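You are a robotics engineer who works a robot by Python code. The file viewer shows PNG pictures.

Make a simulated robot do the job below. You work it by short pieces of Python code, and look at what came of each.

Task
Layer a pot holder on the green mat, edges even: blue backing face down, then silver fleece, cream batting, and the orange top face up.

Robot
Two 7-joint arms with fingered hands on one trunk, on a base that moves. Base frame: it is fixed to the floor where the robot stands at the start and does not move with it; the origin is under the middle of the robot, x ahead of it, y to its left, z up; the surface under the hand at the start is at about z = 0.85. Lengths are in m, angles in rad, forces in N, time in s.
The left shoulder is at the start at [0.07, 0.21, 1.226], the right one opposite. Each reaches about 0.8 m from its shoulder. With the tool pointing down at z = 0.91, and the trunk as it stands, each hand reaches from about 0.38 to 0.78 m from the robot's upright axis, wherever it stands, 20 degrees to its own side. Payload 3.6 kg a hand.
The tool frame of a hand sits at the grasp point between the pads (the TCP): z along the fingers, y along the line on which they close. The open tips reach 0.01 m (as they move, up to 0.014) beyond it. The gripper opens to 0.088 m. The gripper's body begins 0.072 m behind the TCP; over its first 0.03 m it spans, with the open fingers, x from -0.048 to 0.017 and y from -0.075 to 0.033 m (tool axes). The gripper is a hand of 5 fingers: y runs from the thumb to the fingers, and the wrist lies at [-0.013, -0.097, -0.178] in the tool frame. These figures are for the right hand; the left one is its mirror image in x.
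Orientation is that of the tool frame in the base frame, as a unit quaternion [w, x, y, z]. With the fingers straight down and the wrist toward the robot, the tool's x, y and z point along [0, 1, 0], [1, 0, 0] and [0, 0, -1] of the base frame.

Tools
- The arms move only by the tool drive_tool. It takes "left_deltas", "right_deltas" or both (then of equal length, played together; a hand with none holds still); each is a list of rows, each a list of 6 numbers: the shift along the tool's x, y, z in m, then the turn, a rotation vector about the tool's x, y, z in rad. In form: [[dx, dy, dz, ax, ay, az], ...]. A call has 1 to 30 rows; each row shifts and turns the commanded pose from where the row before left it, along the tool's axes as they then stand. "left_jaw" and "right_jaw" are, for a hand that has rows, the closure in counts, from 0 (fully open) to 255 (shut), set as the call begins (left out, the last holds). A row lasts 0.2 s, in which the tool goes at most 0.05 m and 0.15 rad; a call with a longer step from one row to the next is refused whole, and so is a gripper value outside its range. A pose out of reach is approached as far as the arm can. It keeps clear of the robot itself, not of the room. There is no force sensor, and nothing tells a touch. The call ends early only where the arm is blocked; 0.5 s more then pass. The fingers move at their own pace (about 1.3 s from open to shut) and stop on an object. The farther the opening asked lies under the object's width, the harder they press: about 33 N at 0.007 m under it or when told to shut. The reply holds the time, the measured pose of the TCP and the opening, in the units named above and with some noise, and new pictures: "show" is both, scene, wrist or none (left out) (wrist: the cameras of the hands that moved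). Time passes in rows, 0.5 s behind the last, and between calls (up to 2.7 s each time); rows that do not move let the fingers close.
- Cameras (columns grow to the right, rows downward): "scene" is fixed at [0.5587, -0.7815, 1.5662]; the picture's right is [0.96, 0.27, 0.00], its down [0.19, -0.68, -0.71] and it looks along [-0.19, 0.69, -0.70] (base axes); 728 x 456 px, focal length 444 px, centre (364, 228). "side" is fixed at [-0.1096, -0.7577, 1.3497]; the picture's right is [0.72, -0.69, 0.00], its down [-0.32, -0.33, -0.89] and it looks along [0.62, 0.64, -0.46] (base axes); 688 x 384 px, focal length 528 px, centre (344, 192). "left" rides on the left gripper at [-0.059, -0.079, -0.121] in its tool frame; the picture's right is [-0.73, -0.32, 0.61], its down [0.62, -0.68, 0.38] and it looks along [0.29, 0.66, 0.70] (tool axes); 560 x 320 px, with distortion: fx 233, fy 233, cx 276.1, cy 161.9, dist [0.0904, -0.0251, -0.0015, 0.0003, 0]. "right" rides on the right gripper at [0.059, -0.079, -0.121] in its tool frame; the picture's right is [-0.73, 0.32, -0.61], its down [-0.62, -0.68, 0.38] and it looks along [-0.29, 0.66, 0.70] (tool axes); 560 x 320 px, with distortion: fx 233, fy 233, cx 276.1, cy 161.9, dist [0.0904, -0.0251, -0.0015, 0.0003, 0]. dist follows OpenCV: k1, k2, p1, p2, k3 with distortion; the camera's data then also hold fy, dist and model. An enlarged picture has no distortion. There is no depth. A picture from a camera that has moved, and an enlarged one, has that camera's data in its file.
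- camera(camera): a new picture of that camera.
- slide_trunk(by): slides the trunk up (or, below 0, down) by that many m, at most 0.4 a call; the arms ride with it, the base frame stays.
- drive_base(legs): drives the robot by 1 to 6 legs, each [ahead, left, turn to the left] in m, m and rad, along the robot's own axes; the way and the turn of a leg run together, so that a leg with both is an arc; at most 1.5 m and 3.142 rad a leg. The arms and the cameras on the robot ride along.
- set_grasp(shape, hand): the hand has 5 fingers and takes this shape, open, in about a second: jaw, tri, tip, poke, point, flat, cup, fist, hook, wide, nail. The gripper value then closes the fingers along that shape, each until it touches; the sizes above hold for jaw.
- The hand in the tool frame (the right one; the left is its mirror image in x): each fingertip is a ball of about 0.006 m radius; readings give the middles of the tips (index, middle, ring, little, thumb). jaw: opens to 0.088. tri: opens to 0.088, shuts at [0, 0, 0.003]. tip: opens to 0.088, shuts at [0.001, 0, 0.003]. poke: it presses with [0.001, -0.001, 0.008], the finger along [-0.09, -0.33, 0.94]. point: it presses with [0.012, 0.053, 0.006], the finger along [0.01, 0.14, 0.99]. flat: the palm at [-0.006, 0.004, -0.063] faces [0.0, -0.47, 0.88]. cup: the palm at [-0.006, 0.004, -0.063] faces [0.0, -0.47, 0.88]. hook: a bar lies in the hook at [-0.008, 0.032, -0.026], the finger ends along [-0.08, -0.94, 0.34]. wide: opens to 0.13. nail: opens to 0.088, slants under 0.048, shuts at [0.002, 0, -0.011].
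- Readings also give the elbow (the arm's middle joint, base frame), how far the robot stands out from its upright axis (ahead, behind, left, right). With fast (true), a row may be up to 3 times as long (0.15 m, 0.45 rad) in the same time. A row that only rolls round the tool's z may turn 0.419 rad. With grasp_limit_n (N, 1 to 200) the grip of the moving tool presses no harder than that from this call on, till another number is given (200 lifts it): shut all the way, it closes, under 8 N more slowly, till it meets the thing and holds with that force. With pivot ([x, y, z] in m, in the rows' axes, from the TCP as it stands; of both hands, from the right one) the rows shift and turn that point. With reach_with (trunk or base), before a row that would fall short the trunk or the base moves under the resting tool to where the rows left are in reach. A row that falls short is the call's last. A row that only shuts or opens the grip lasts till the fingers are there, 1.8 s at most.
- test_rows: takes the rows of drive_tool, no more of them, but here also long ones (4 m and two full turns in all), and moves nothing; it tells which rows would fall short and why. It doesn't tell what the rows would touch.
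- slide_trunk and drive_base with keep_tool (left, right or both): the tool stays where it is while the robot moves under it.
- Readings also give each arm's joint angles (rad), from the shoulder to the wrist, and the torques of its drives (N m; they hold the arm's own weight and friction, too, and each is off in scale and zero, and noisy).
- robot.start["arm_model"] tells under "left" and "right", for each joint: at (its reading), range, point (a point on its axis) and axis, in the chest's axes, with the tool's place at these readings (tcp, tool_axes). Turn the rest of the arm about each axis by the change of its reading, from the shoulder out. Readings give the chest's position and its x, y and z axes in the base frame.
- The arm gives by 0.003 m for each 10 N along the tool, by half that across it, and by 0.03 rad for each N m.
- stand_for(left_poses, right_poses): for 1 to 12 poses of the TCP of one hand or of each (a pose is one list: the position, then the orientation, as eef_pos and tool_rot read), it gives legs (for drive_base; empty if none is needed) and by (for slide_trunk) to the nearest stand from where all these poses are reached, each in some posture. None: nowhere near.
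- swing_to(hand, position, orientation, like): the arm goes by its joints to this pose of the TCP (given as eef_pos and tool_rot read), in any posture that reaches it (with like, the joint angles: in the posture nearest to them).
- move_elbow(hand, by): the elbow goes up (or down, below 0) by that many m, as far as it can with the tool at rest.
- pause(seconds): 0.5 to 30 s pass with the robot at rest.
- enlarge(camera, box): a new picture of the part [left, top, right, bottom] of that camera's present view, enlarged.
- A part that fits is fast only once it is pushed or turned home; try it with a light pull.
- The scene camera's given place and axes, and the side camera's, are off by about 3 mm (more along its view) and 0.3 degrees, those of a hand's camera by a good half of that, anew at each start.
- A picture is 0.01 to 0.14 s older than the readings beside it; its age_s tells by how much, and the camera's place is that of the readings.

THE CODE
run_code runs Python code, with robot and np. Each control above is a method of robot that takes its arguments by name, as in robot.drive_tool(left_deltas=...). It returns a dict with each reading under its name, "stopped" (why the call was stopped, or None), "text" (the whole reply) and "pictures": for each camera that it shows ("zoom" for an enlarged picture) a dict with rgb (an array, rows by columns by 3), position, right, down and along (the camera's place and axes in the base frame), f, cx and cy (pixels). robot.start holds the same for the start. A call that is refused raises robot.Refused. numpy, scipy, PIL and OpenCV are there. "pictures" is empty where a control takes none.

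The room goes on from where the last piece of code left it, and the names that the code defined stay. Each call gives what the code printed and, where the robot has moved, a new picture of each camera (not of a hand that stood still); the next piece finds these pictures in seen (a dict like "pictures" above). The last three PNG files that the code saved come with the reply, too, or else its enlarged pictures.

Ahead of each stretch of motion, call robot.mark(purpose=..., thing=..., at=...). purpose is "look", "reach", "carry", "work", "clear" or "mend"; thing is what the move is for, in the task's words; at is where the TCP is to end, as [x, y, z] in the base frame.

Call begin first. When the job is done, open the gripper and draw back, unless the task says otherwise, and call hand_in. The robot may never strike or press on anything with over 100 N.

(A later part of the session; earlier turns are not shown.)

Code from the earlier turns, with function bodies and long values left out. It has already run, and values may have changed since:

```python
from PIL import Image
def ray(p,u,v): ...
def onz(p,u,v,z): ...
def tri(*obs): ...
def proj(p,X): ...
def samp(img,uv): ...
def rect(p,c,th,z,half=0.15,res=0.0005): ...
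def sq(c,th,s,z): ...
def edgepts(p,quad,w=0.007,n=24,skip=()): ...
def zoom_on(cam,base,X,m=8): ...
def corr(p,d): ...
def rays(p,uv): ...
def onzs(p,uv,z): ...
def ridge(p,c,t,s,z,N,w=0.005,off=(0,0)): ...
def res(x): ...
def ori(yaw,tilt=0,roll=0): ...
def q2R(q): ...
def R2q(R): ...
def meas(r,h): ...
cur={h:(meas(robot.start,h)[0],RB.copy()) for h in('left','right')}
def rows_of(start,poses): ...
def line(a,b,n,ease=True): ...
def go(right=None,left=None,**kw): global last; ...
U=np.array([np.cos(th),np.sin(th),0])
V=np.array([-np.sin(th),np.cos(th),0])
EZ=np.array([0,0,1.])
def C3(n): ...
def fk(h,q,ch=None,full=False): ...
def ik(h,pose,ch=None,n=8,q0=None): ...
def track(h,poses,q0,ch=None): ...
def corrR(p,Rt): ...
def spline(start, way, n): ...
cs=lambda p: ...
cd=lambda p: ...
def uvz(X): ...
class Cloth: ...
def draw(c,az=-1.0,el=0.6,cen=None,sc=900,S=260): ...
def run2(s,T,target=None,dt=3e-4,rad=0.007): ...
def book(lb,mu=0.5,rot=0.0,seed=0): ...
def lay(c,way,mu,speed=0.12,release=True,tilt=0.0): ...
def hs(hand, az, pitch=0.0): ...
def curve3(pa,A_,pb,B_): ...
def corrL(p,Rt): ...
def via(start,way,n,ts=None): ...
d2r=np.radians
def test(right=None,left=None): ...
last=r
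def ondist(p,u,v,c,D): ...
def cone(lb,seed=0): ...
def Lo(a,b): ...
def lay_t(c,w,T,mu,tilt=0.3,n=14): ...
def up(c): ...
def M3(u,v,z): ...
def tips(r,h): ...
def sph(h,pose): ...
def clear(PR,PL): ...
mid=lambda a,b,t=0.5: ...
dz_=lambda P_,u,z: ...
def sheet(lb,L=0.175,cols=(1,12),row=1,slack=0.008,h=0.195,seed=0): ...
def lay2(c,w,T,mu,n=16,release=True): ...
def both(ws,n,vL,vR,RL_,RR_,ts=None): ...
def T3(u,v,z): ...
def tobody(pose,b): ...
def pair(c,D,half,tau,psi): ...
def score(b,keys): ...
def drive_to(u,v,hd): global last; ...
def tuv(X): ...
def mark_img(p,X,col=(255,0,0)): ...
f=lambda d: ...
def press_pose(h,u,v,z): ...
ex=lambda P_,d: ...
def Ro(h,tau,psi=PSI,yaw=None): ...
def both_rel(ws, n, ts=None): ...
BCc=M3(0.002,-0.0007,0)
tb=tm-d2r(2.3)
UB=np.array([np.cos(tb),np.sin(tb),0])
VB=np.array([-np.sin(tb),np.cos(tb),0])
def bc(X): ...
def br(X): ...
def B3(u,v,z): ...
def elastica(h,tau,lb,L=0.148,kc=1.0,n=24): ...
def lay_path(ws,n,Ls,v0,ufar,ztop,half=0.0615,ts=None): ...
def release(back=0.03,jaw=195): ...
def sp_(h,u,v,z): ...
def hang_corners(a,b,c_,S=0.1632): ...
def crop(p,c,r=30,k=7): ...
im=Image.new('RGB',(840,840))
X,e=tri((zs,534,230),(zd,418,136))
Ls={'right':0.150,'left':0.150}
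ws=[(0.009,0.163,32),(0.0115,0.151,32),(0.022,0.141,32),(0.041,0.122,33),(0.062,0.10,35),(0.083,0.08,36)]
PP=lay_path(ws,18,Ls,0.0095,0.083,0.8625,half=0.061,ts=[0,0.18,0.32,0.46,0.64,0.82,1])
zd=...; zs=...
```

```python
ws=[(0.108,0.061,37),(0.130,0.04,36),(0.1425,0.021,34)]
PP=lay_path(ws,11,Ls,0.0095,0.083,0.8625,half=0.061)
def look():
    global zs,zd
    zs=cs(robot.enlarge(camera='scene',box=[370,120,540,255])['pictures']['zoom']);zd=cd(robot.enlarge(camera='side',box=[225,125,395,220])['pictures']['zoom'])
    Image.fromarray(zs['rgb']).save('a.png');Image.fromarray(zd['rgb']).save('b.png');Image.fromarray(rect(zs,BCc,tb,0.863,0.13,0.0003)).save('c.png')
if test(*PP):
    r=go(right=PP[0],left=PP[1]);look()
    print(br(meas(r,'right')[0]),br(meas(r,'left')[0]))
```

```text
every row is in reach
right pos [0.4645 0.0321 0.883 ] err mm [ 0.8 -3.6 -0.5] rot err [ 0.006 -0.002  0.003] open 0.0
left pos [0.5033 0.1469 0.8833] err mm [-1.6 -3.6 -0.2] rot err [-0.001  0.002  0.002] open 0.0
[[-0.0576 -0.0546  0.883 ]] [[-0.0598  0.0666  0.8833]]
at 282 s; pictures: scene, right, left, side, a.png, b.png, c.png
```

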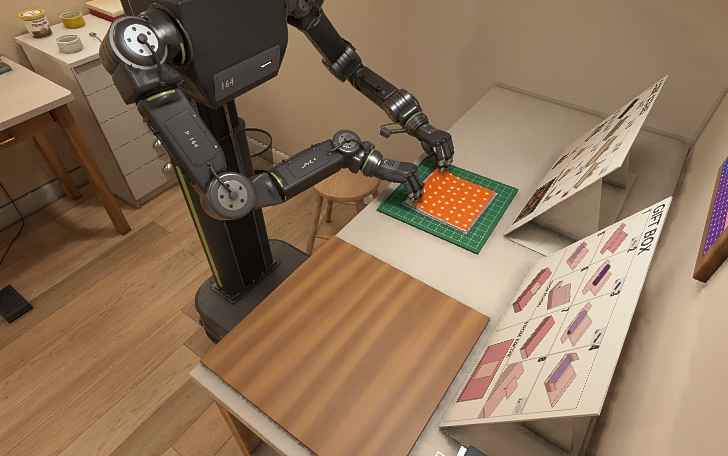

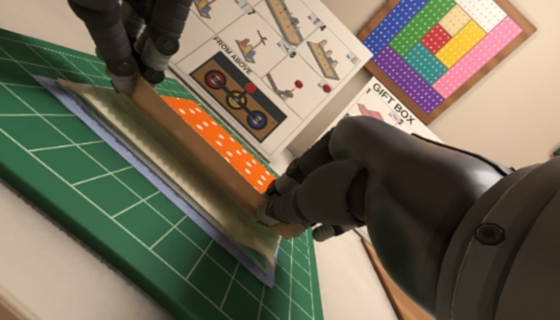

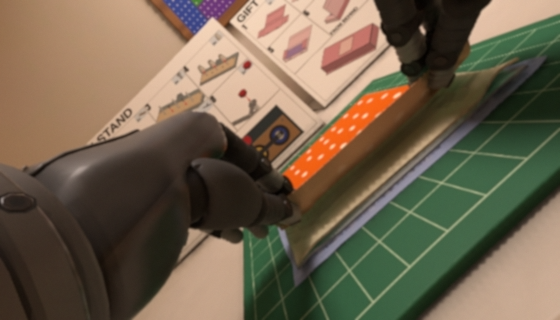

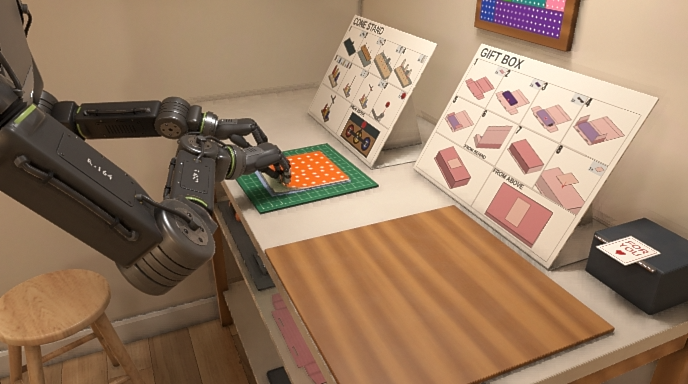

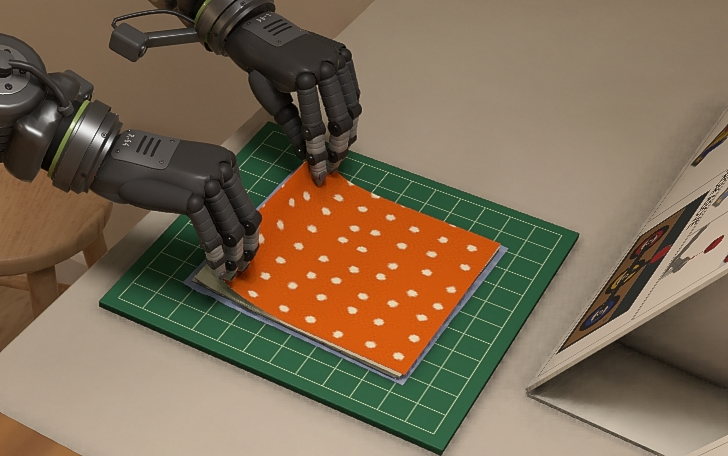

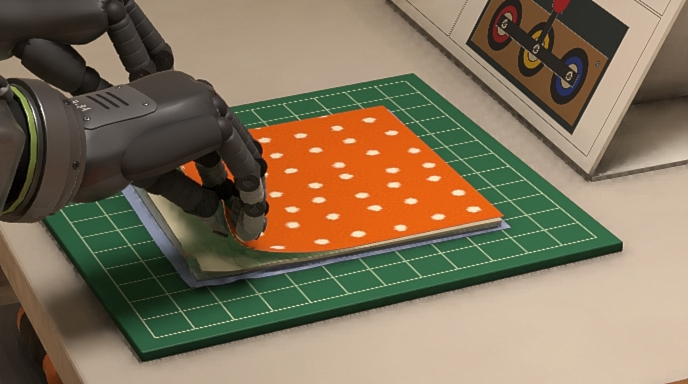

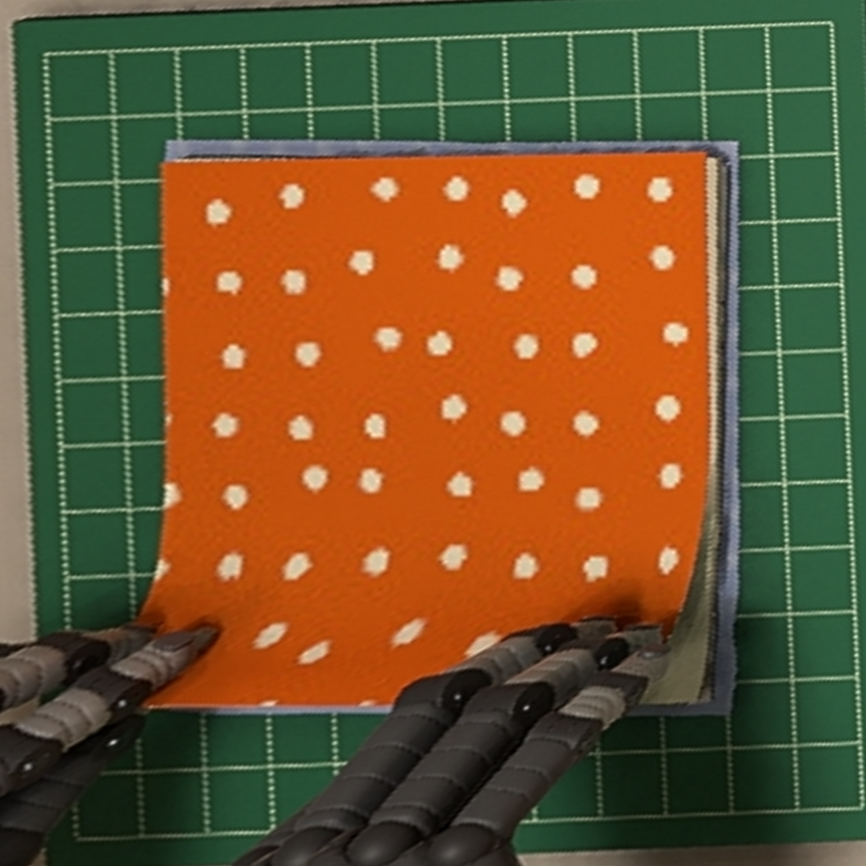

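```python
def zoom_at(cam,X,w):
    p0=seen[cam];q=proj(p0,X)[0];H,W=p0['rgb'].shape[:2];h=w*H/W
    box=[int(round(q[0]-w/2)),int(round(q[1]-h/2)),int(round(q[0]+w/2)),int(round(q[1]+h/2))]
    z=robot.enlarge(camera=cam,box=box)['pictures']['zoom'];return cs(z) if cam=='scene' else cd(z)
ZS=zoom_at('scene',BCc+EZ*0.863,116);ZD=zoom_at('side',BCc+EZ*0.863,114)
im=Image.new('RGB',(980,980));cc=[]
for i,(p,v) in enumerate([(ZS,0.081),(ZS,-0.083),(ZD,0.081),(ZD,-0.083)]):
    c=np.round(proj(p,BCc+UB*0.082+VB*v+EZ*0.863)[0]).astype(int);cc.append(c);im.paste(crop(p,c,35,7),((i%2)*490,(i//2)*490))
im.save('a.png');print(cc)
```

```text
[array([650, 196]), array([463, 436]), array([484,  68]), array([658, 235])]
at 285 s; pictures: a.png
```

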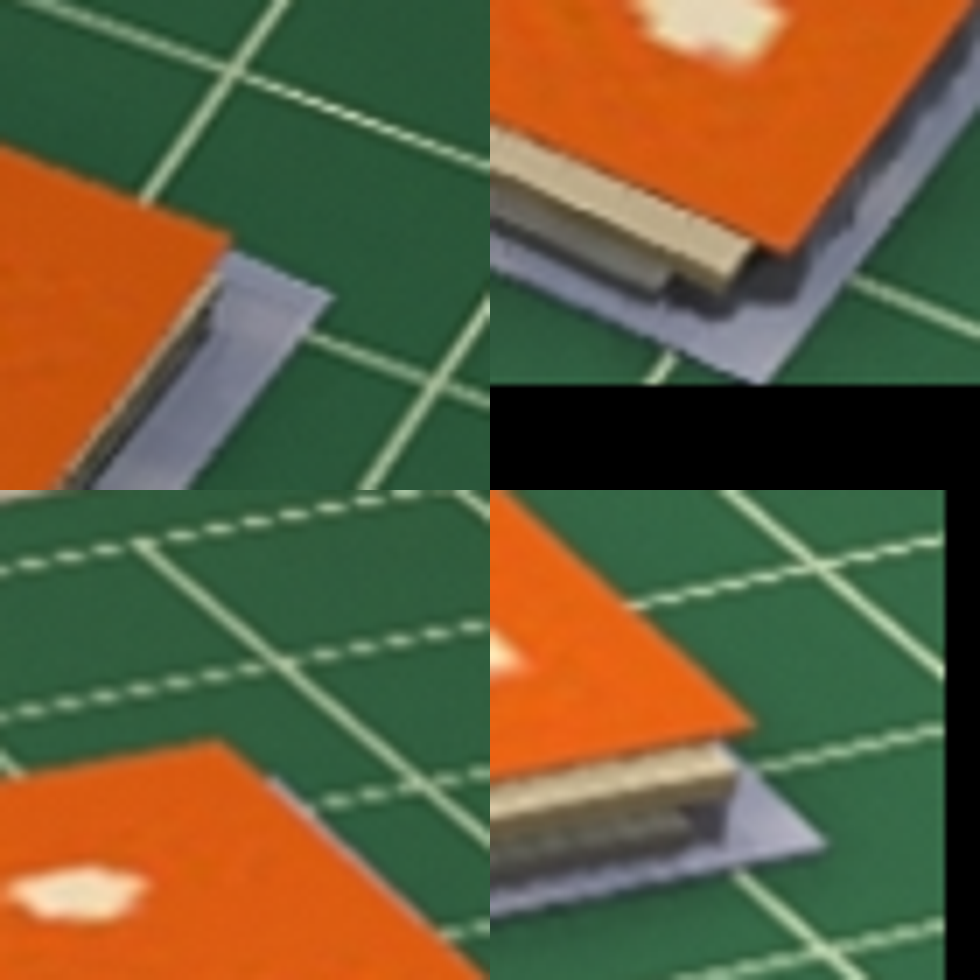

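```python
def px(i,x,y): return (cc[i][0]-35+(x-(i%2)*490)/7, cc[i][1]-35+(y-(i//2)*490)/7)
for nm,a,b in [('orange L',px(0,235,234),px(2,220,739)),('orange R',px(1,789,256),px(3,759,722)),('cream R',px(1,733,275),px(3,738,765)),('silver R',px(1,664,280),px(3,692,818)),('blue R',px(1,765,386),px(3,830,845))]:
    X,e=tri((ZS,*a),(ZD,*b));print(nm,bc(X),e)
```

```text
orange L [[0.0811 0.0821 0.8626]] [0.0001, 0.0001]
orange R [[ 0.0841 -0.0813  0.8625]] [0.0002, 0.0002]
cream R [[ 0.0821 -0.0832  0.8614]] [0.0001, 0.0001]
silver R [[ 0.079  -0.0842  0.8597]] [0.0001, 0.0001]
blue R [[ 0.0859 -0.0858  0.8575]] [0.0, 0.0]
at 285 s; pictures: none, as the robot has not moved
```

```python
c_=cur['right'];PR=[ex(c_,-UB*0.0013),ex(c_,-UB*0.0026)]
r=go(right=PR)
print(br(meas(r,'right')[0]),br(meas(r,'left')[0]))
look()
```

```text
right pos [0.4618 0.0326 0.8839] err mm [ 0.5 -3.9  0.4] rot err [ 0.006 -0.002  0.003] open 0.0
[[-0.0603 -0.055   0.8839]] [[-0.0596  0.0664  0.8833]]
at 286 s; pictures: scene, side, a.png, b.png, c.png
```

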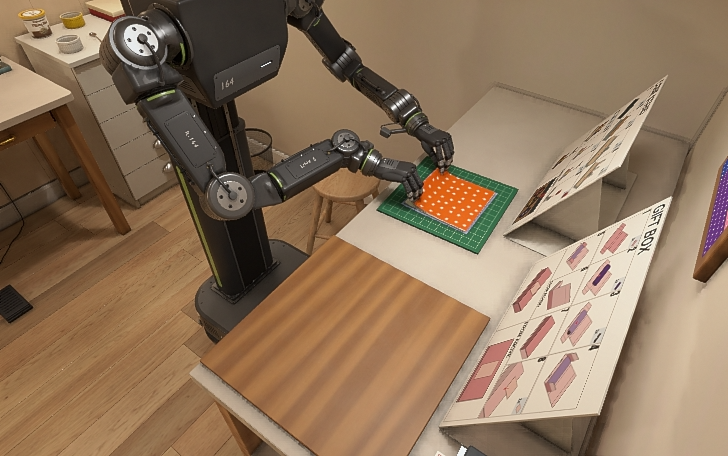

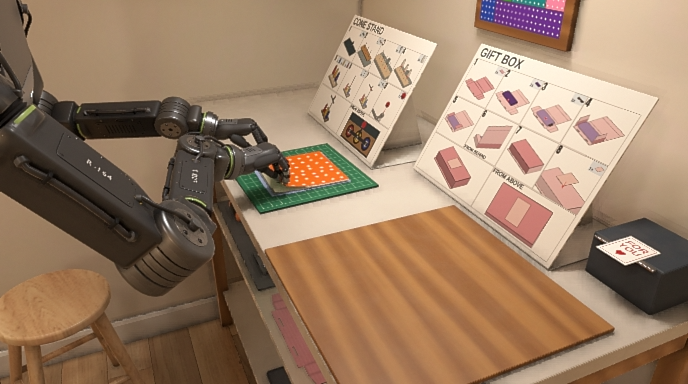

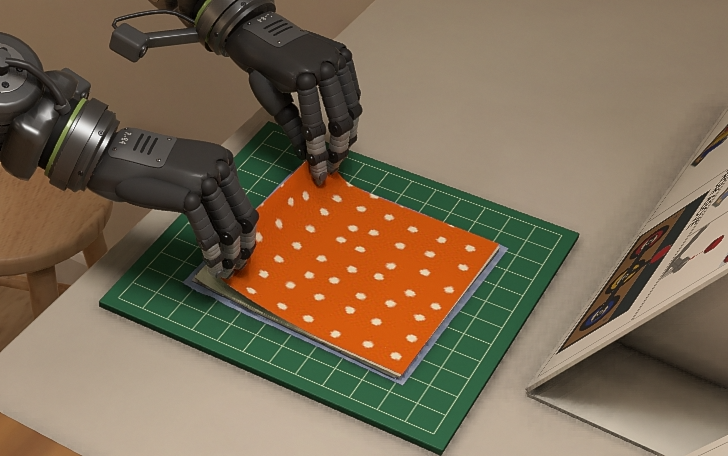

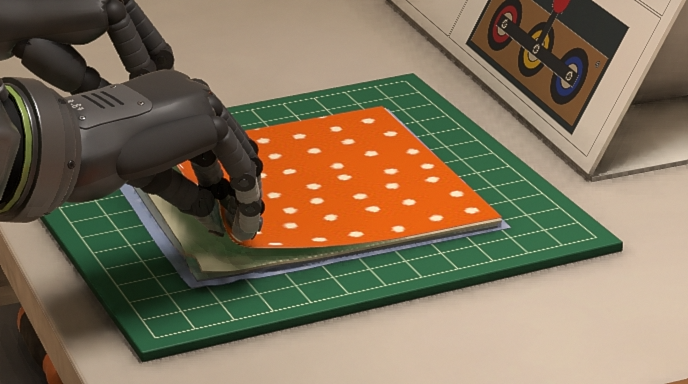

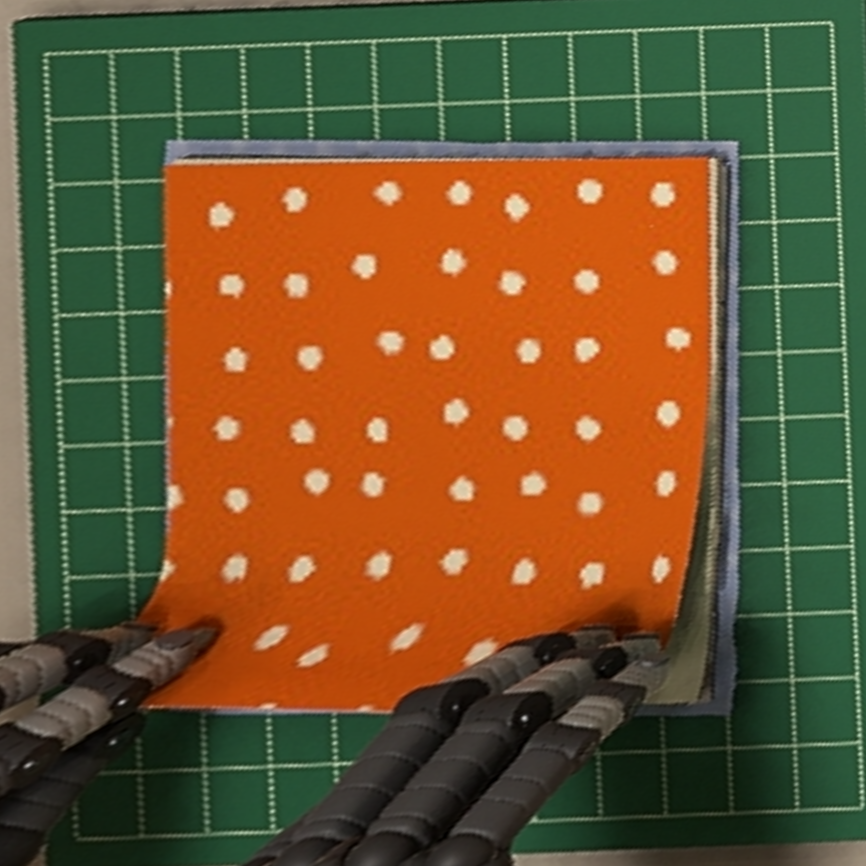

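```python
robot.mark(purpose='clear',thing='orange top',at=[float(x) for x in cur['right'][0]+EZ*0.06-UB*0.042])
r=release()
look()
```

```text
every row is in reach
right pos [0.4219 0.0477 0.9423] err mm [ 0.1 -3.  -1.2] rot err [ 0.006 -0.002  0.003] open 0.0221
left pos [0.464  0.1623 0.9436] err mm [-1.4 -2.4  0.1] rot err [0.001 0.003 0.003] open 0.0217
at 289 s; pictures: scene, right, left, side, a.png, b.png, c.png
```

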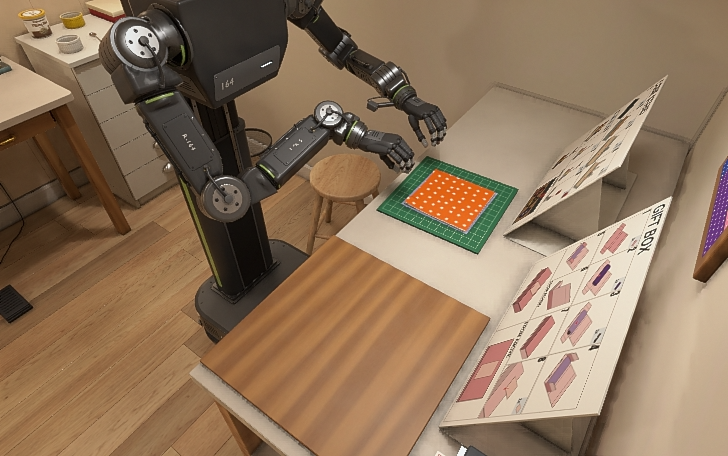

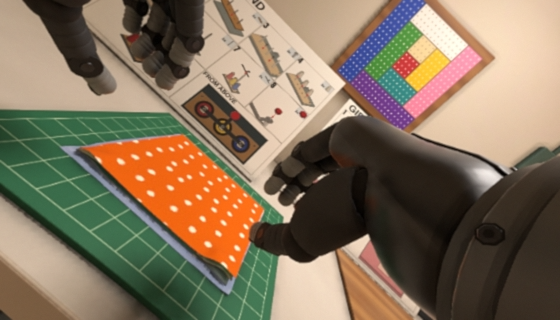

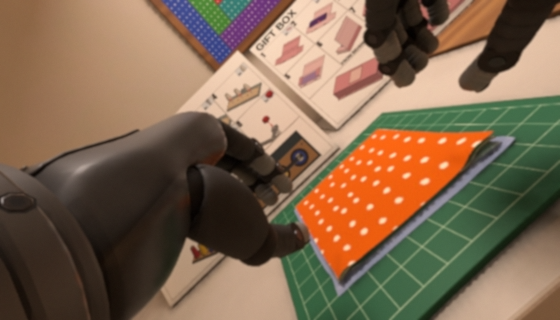

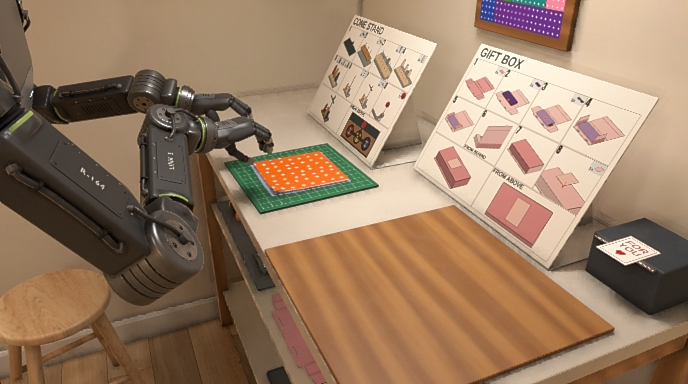

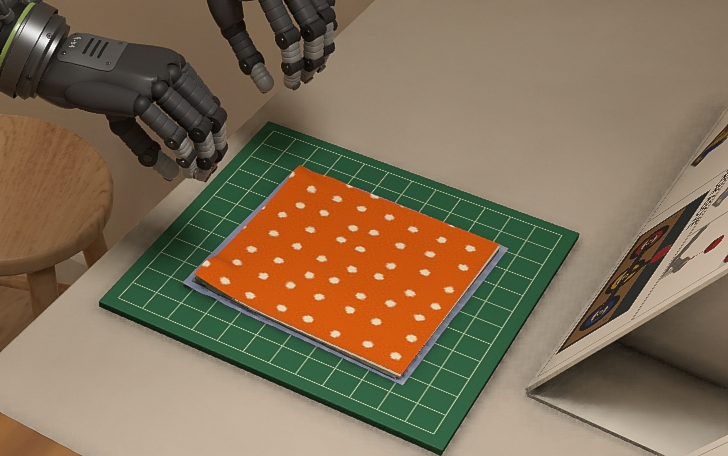

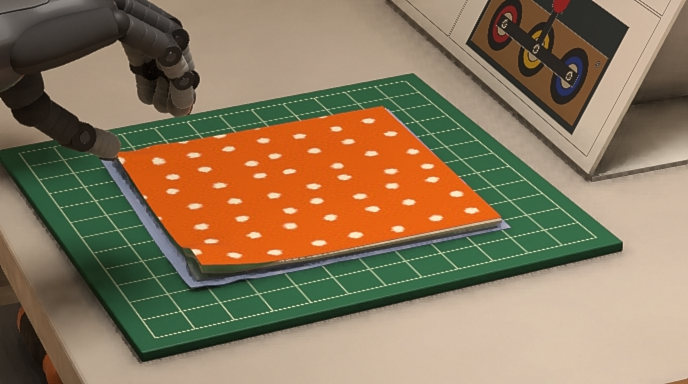

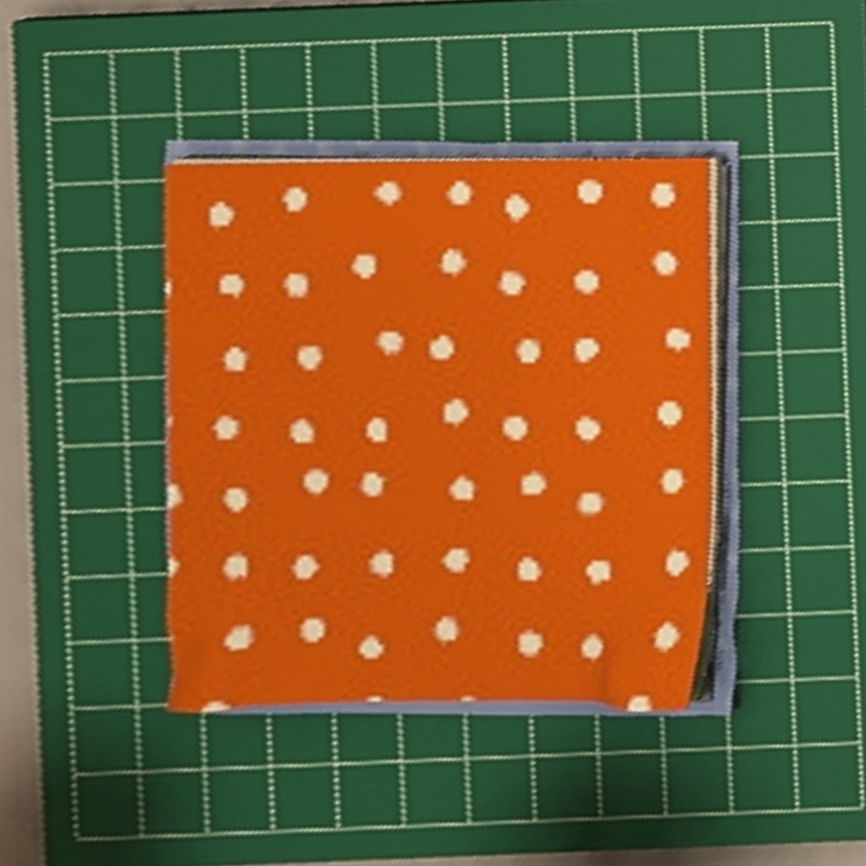

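```python
zr=robot.enlarge(camera='right',box=[50,120,290,310])['pictures']['zoom'];zl=robot.enlarge(camera='left',box=[290,110,530,300])['pictures']['zoom']
Image.fromarray(zr['rgb']).resize((1120,640),Image.BICUBIC).save('b.png');Image.fromarray(zl['rgb']).resize((1120,640),Image.BICUBIC).save('c.png')
ZS=zoom_at('scene',BCc+EZ*0.863-UB*0.01,124);ZD=zoom_at('side',BCc+EZ*0.863-UB*0.01,114)
im=Image.new('RGB',(980,980));cc=[]
for i,(p,v) in enumerate([(ZS,0.079),(ZS,-0.081),(ZD,0.079),(ZD,-0.081)]):
    c=np.round(proj(p,BCc-UB*0.079+VB*v+EZ*0.865)[0]).astype(int);cc.append(c);im.paste(crop(p,c,35,7),((i%2)*490,(i//2)*490))
im.save('a.png');print(cc)
```

```text
[array([314,  70]), array([125, 264]), array([106, 129]), array([236, 309])]
at 289 s; pictures: b.png, c.png, a.png
```

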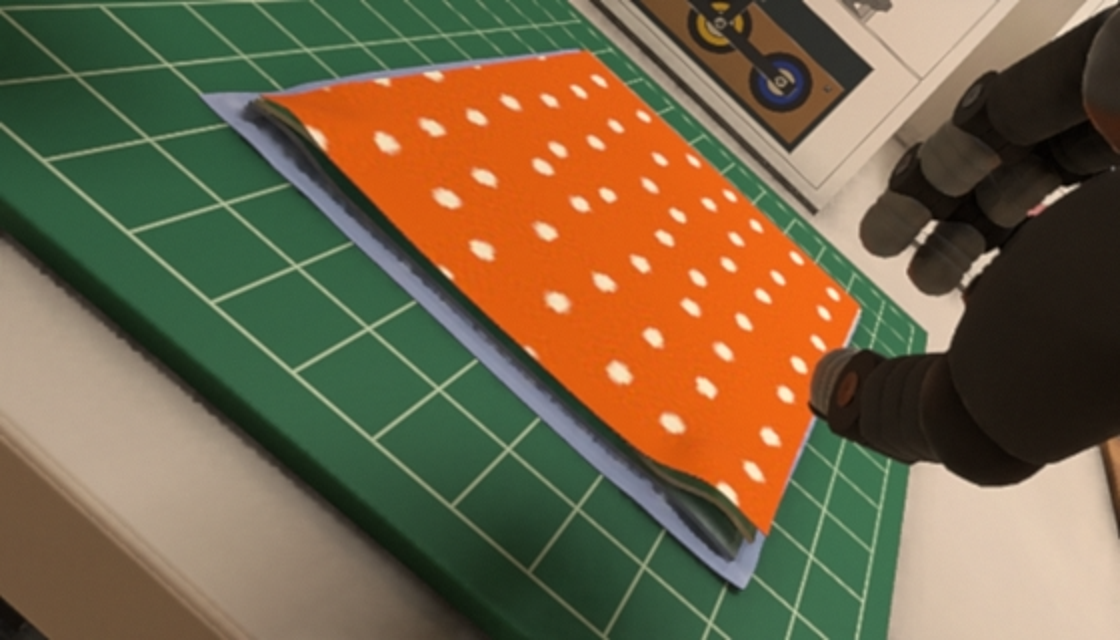

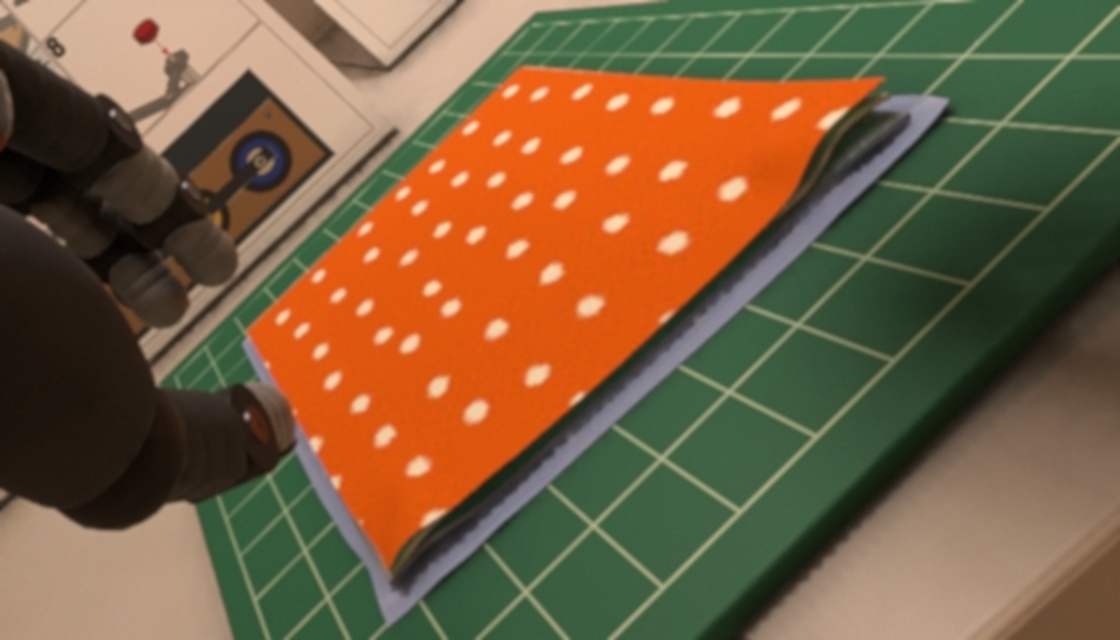

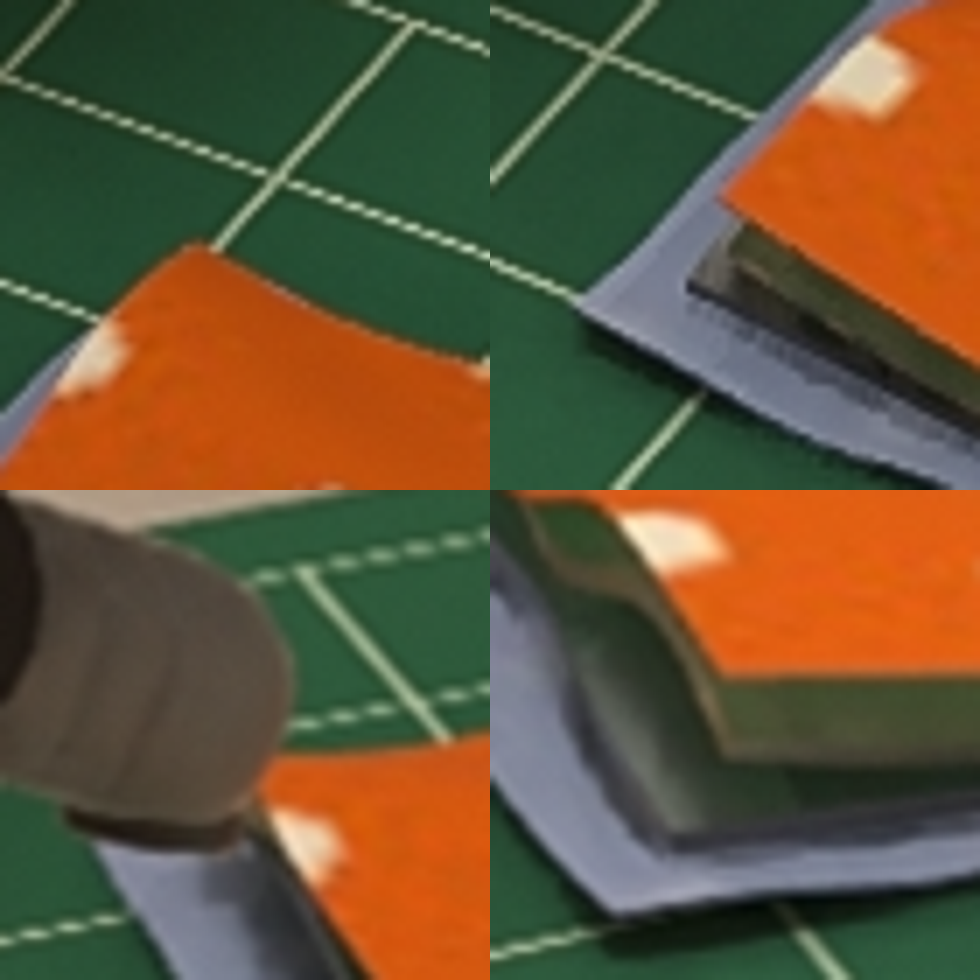

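```python
for nm,a,b in [('orange L',px(0,197,241),px(2,250,762)),('orange R',px(1,717,200),px(3,722,679)),('cream R',px(1,728,258),px(3,726,750)),('silver R',px(1,688,282),px(3,668,835)),('blue R',px(1,578,307),px(3,616,916)),('dot R',px(1,868,78),px(3,672,542)),('dot L',px(0,95,358),px(2,308,845))]:
    X,e=tri((ZS,*a),(ZD,*b));print(nm,bc(X),e)
print(tips(last,'right')); print(last['text'])
```

```text
orange L [[-0.0805  0.0747  0.8662]] [0.0009, 0.0009]
orange R [[-0.0799 -0.0822  0.8687]] [0.0, 0.0]
cream R [[-0.0795 -0.0811  0.8641]] [0.0003, 0.0003]
silver R [[-0.0824 -0.0802  0.8599]] [0.0002, 0.0002]
blue R [[-0.0867 -0.0854  0.8592]] [0.0, 0.0]
dot R [[-0.078  -0.0684  0.8693]] [0.0001, 0.0001]
dot L [[-0.0805  0.0615  0.8661]] [0.0001, 0.0001]
[[0.4374 0.0514 0.9488]
 [0.4366 0.0371 0.9482]
 [0.4338 0.023  0.9516]
 [0.428  0.0113 0.9603]
 [0.4079 0.0491 0.9304]]
clock: 289.0
left_eef_pos: [0.464, 0.1623, 0.9436]
left_tool_rot: [0.258, 0.847, 0.445, 0.135]
left_opening: 0.0217
left_shape: jaw
left_fingertips: [[-0.0044, 0.0165, 0.0028], [0.009, 0.0165, 0.0028], [0.0223, 0.0168, 0.0003], [0.0354, 0.0187, -0.01], [-0.0002, -0.018, 0.0029]]
left_joint angles: [-0.288, 0.782, -0.079, 2.26, 0.237, -0.571, 0.506]
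left_joint torques: [4.96, 8.93, 3.76, 3.78, -0.13, 0.44, 0.03]
left_elbow: [0.1195, 0.4849, 1.0099]
right_eef_pos: [0.4219, 0.0477, 0.9423]
right_tool_rot: [0.213, 0.703, 0.648, 0.201]
right_opening: 0.0221
right_shape: jaw
right_fingertips: [[0.005, 0.0162, 0.0031], [-0.0094, 0.0162, 0.0037], [-0.0236, 0.0167, -0.0001], [-0.0357, 0.0177, -0.0101], [0.0002, -0.0183, 0.002]]
right_joint angles: [0.572, 0.138, -1.293, 1.885, -0.51, -1.311, 1.155]
right_joint torques: [8.96, -3.76, 2.7, 4.73, -0.79, 0.22, -0.2]
right_elbow: [0.0942, -0.1969, 0.9739]
left joints allow a turn about the tool's z of: [0.524, -1.222]
right joints allow a turn about the tool's z of: [0.349, -1.745]
trunk travel left (down, up): [-0.765, 0.175]
robot x, y, heading: [-0.0592, 0.0961, -0.351]
stands out: [0.501, 0.267, 0.504, 0.287]
chest position: [-0.0554, 0.0978, 1.2285]
chest axes: [[0.9396, -0.3424, -0.0017], [0.3424, 0.9396, -0.0012], [0.002, 0.0006, 1.0]]
at 289 s; pictures: none, as the robot has not moved
```

```python
PP=[];tg={}
for h,sg in (('right',-1),('left',1)):
    R=Ro(h,d2r(0),psi=d2r(17),yaw=tb);ft=np.array(last[h+'_fingertips']);m=(ft[0]+ft[1])/2
    p=B3(-0.073,sg*0.067+0.002,0.8678)-R@m;tg[h]=(p,R)
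    print(h,np.round(br(p+ft@R.T),4))
    up=(p+EZ*0.016,R)
    PP.append(via(cur[h],[((cur[h][0]+p)/2+EZ*0.012+UB*0.006,Ro(h,d2r(14),psi=d2r(16),yaw=tb)),up],9)+[ex(up,-EZ*d) for d in (0.005,0.009,0.012,0.0145,0.016,0.016,0.016)])
ok=test(*PP)
```

```text
right [[-0.0751 -0.0581  0.8681]
 [-0.0709 -0.0719  0.8675]
 [-0.0663 -0.0853  0.8713]
 [-0.0618 -0.0966  0.8813]
 [-0.1067 -0.0728  0.8692]]
left [[-0.075   0.0626  0.8678]
 [-0.071   0.0754  0.8678]
 [-0.0669  0.088   0.8703]
 [-0.0612  0.1     0.8806]
 [-0.1067  0.0767  0.8677]]
right hand would fall short: row 7, 8, 9 (row 7: the arm would meet the robot's body; short by 0.005 m and 0.035 rad; another posture of the arm reaches the last pose; with reach_with the robot looks for a place from which the rows are in reach)
at 289 s; pictures: scene, side
```

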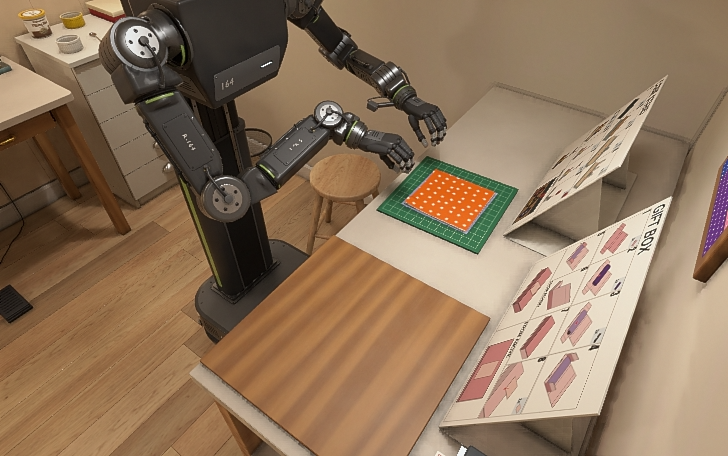

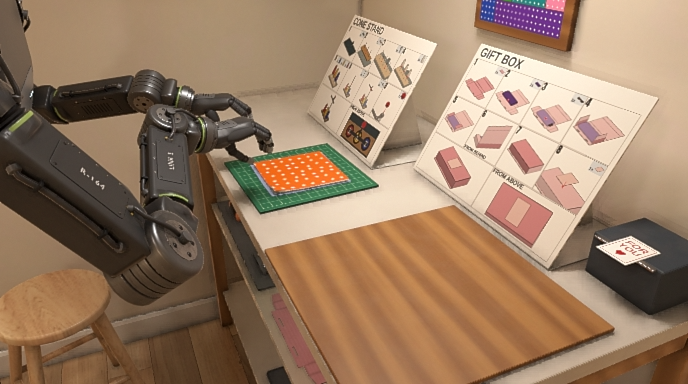

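```python
def pat(psi,tilt,psl=None):
    PP=[]
    for h,sg in (('right',-1),('left',1)):
        ps=psi if (h=='right' or psl is None) else psl
        R=Ro(h,d2r(tilt),psi=d2r(ps),yaw=tb);ft=np.array(last[h+'_fingertips']);m=(ft[0]+ft[1])/2
        p=B3(-0.073,sg*0.067+0.002,0.8678)-R@m;tg[h]=(p,R)
        up=(p+EZ*0.016,R)
        PP.append(via(cur[h],[((cur[h][0]+p)/2+EZ*0.012+UB*0.006,Ro(h,d2r((34+tilt)/2-2),psi=d2r((15+ps)/2),yaw=tb)),up],9)+[ex(up,-EZ*d) for d in (0.005,0.009,0.012,0.0145,0.016,0.016,0.016)])
    return PP
for a in [(25,0),(32,0),(17,7),(25,7),(10,0)]:
    print(a);test(*pat(*a))
print('right alone');test(right=pat(17,0)[0])
```

```text
(25, 0)
every row is in reach
(32, 0)
every row is in reach
(17, 7)
every row is in reach
(25, 7)
every row is in reach
(10, 0)
right hand would fall short: row 6, 7, 8, 9 (row 6: the arm would meet the robot's body; short by 0.004 m and 0.035 rad; another posture of the arm reaches the last pose; with reach_with the robot looks for a place from which the rows are in reach)
right alone
every row is in reach
at 289 s; pictures: scene, side
```

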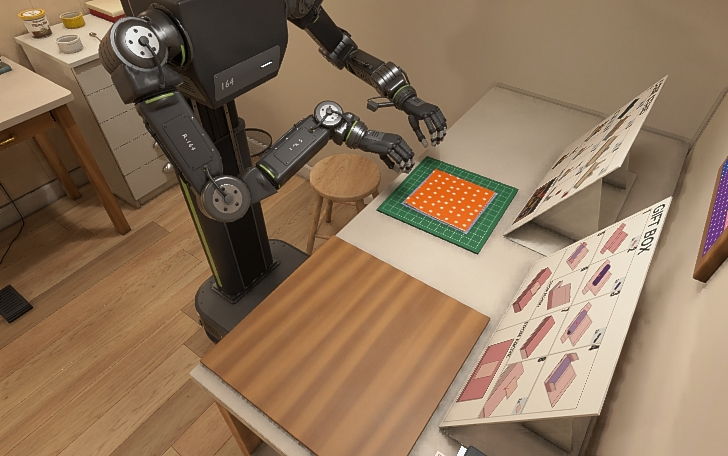

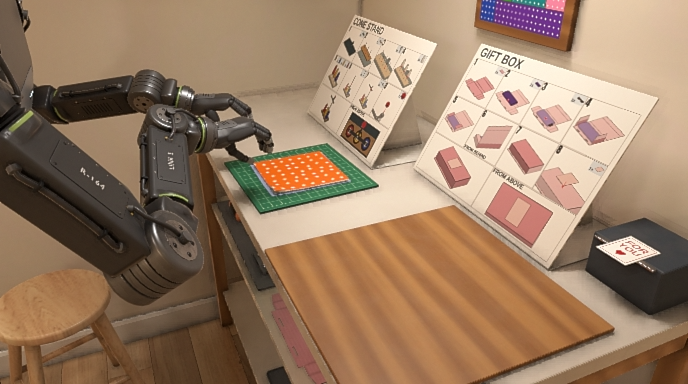

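```python
PP=pat(27,2)
if test(*PP):
    robot.mark(purpose='work',thing='near corners of the orange top',at=[float(x) for x in tg['right'][0]])
    r=go(right=PP[0],left=PP[1])
    for h in('right','left'):print(h,np.round(br(tips(r,h)),4))
    look()
```

```text
every row is in reach
right pos [0.429  0.0237 0.8692] err mm [-1.  -3.9 -1.4] rot err [-0.003 -0.006 -0.001] open 0.0221
left pos [0.4764 0.1603 0.8717] err mm [-2.3 -3.8  1.7] rot err [-0.004 -0.001 -0.002] open 0.0217
right [[-0.0759 -0.0626  0.8667]
 [-0.0693 -0.0755  0.8662]
 [-0.0626 -0.088   0.8701]
 [-0.0566 -0.0984  0.8802]
 [-0.1045 -0.0826  0.8665]]
left [[-0.0769  0.0586  0.8695]
 [-0.0708  0.0706  0.8695]
 [-0.0645  0.0823  0.872 ]
 [-0.0572  0.0933  0.8823]
 [-0.1057  0.0781  0.8681]]
at 292 s; pictures: scene, right, left, side, a.png, b.png, c.png
```

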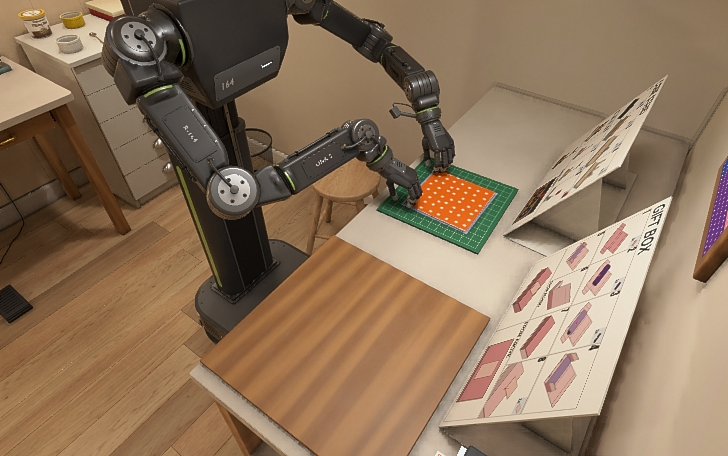

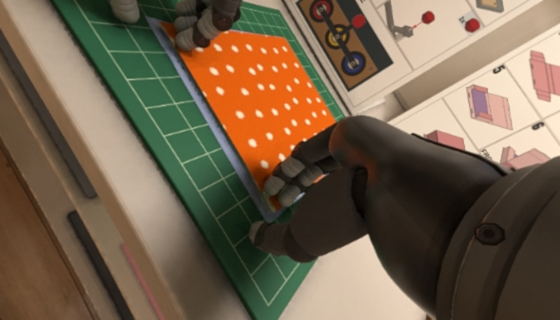

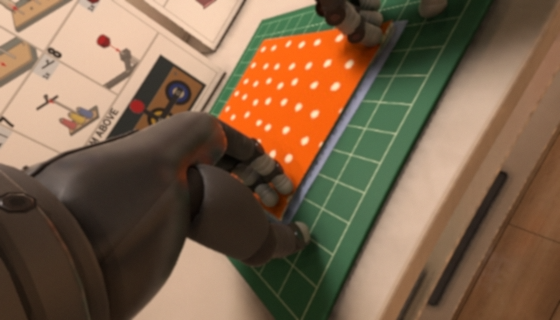

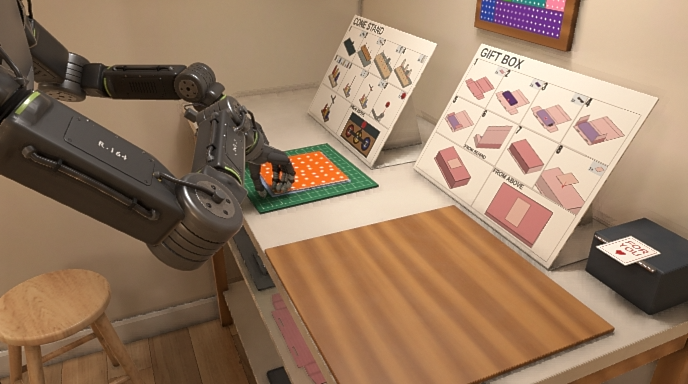

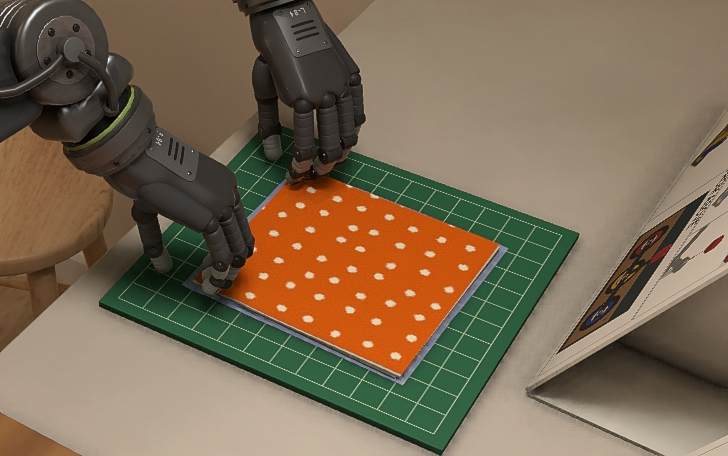

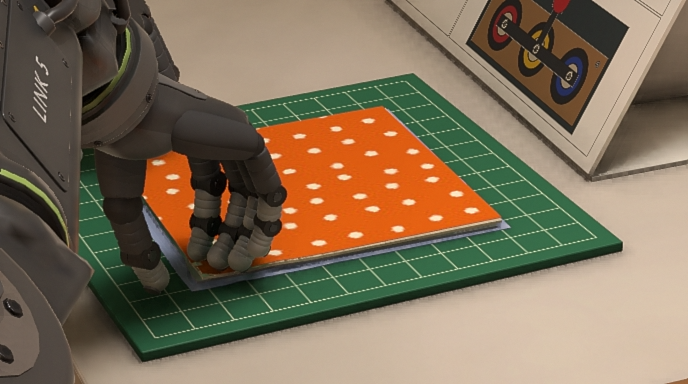

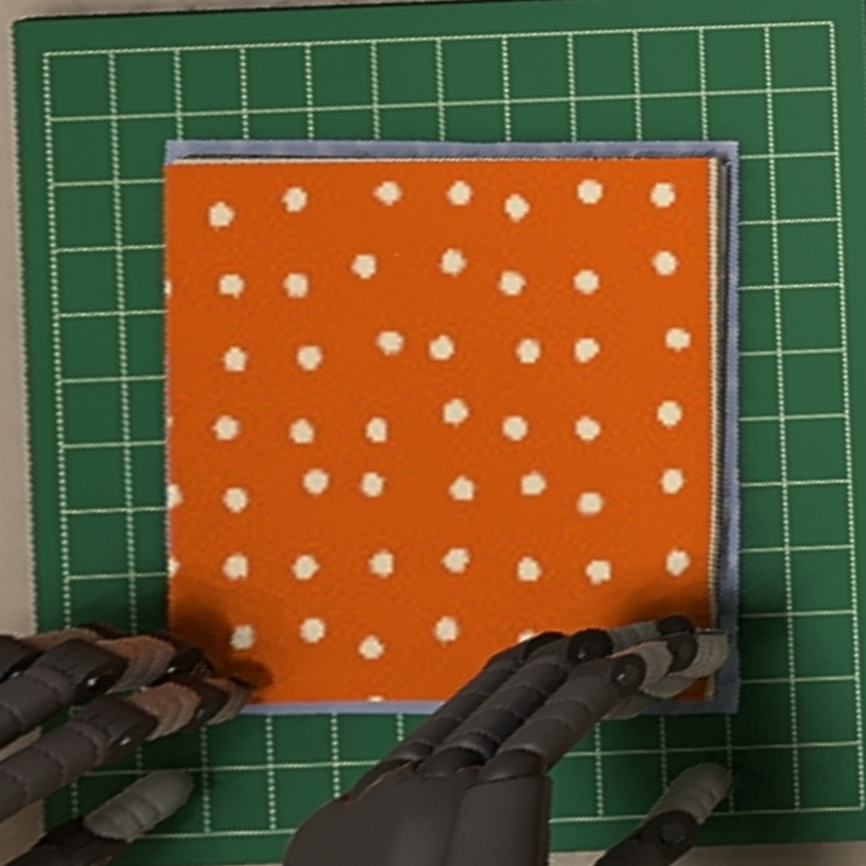

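```python
cl,cr=cur['left'],cur['right']
PL=[ex(cl,-EZ*d) for d in (0.001,0.002,0.0022,0.0022,0.0022)];PR=[cr]*5
r=go(right=PR,left=PL);print(np.round(br(tips(r,'left')),4)[:2])
cl,cr=cur['left'],cur['right']
end={h:(B3(-0.19,sg*0.125,1.0),Ro(h,d2r(20),psi=d2r(22),yaw=tb)) for h,sg in(('right',-1),('left',1))}
robot.mark(purpose='clear',thing='pot holder layers',at=[float(x) for x in end['right'][0]])
A=[[ex(c_,EZ*d) for d in (0.003,0.009,0.019,0.032)] for c_ in (cr,cl)]
B=[via(A[i][-1],[(A[i][-1][0]*0.65+end[h][0]*0.35+EZ*0.02,Ro(h,d2r(9),psi=d2r(25),yaw=tb)),end[h]],9) for i,h in enumerate(('right','left'))]
if test(A[0]+B[0],A[1]+B[1]):
    go(right=A[0],left=A[1]);r=go(right=B[0],left=B[1],right_jaw=0,left_jaw=0)
    look()
```

```text
right pos [0.429  0.0238 0.8692] err mm [-1.  -3.8 -1.4] rot err [-0.003 -0.006 -0.001] open 0.0221
left pos [0.4777 0.161  0.8696] err mm [-1.  -3.1  1.8] rot err [-0.004 -0.     0.001] open 0.0196
[[-0.0765  0.0602  0.8676]
 [-0.0701  0.0724  0.8661]]
every row is in reach
right pos [0.428  0.0233 0.902 ] err mm [-2.  -4.3 -0.6] rot err [-0.003 -0.006 -0.001] open 0.0221
left pos [0.4775 0.1622 0.9008] err mm [-1.2 -1.9  1. ] rot err [ 0.001 -0.001  0.001] open 0.0203
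right pos [0.3151 0.007  0.999 ] err mm [-1.  -3.5 -1. ] rot err [ 0.003  0.001 -0.002] open 0.0804
left pos [0.4005 0.2438 1.    ] err mm [ 0. -2.  0.] rot err [ 0.007 -0.004 -0.   ] open 0.0823
at 298 s; pictures: scene, right, left, side, a.png, b.png, c.png
```

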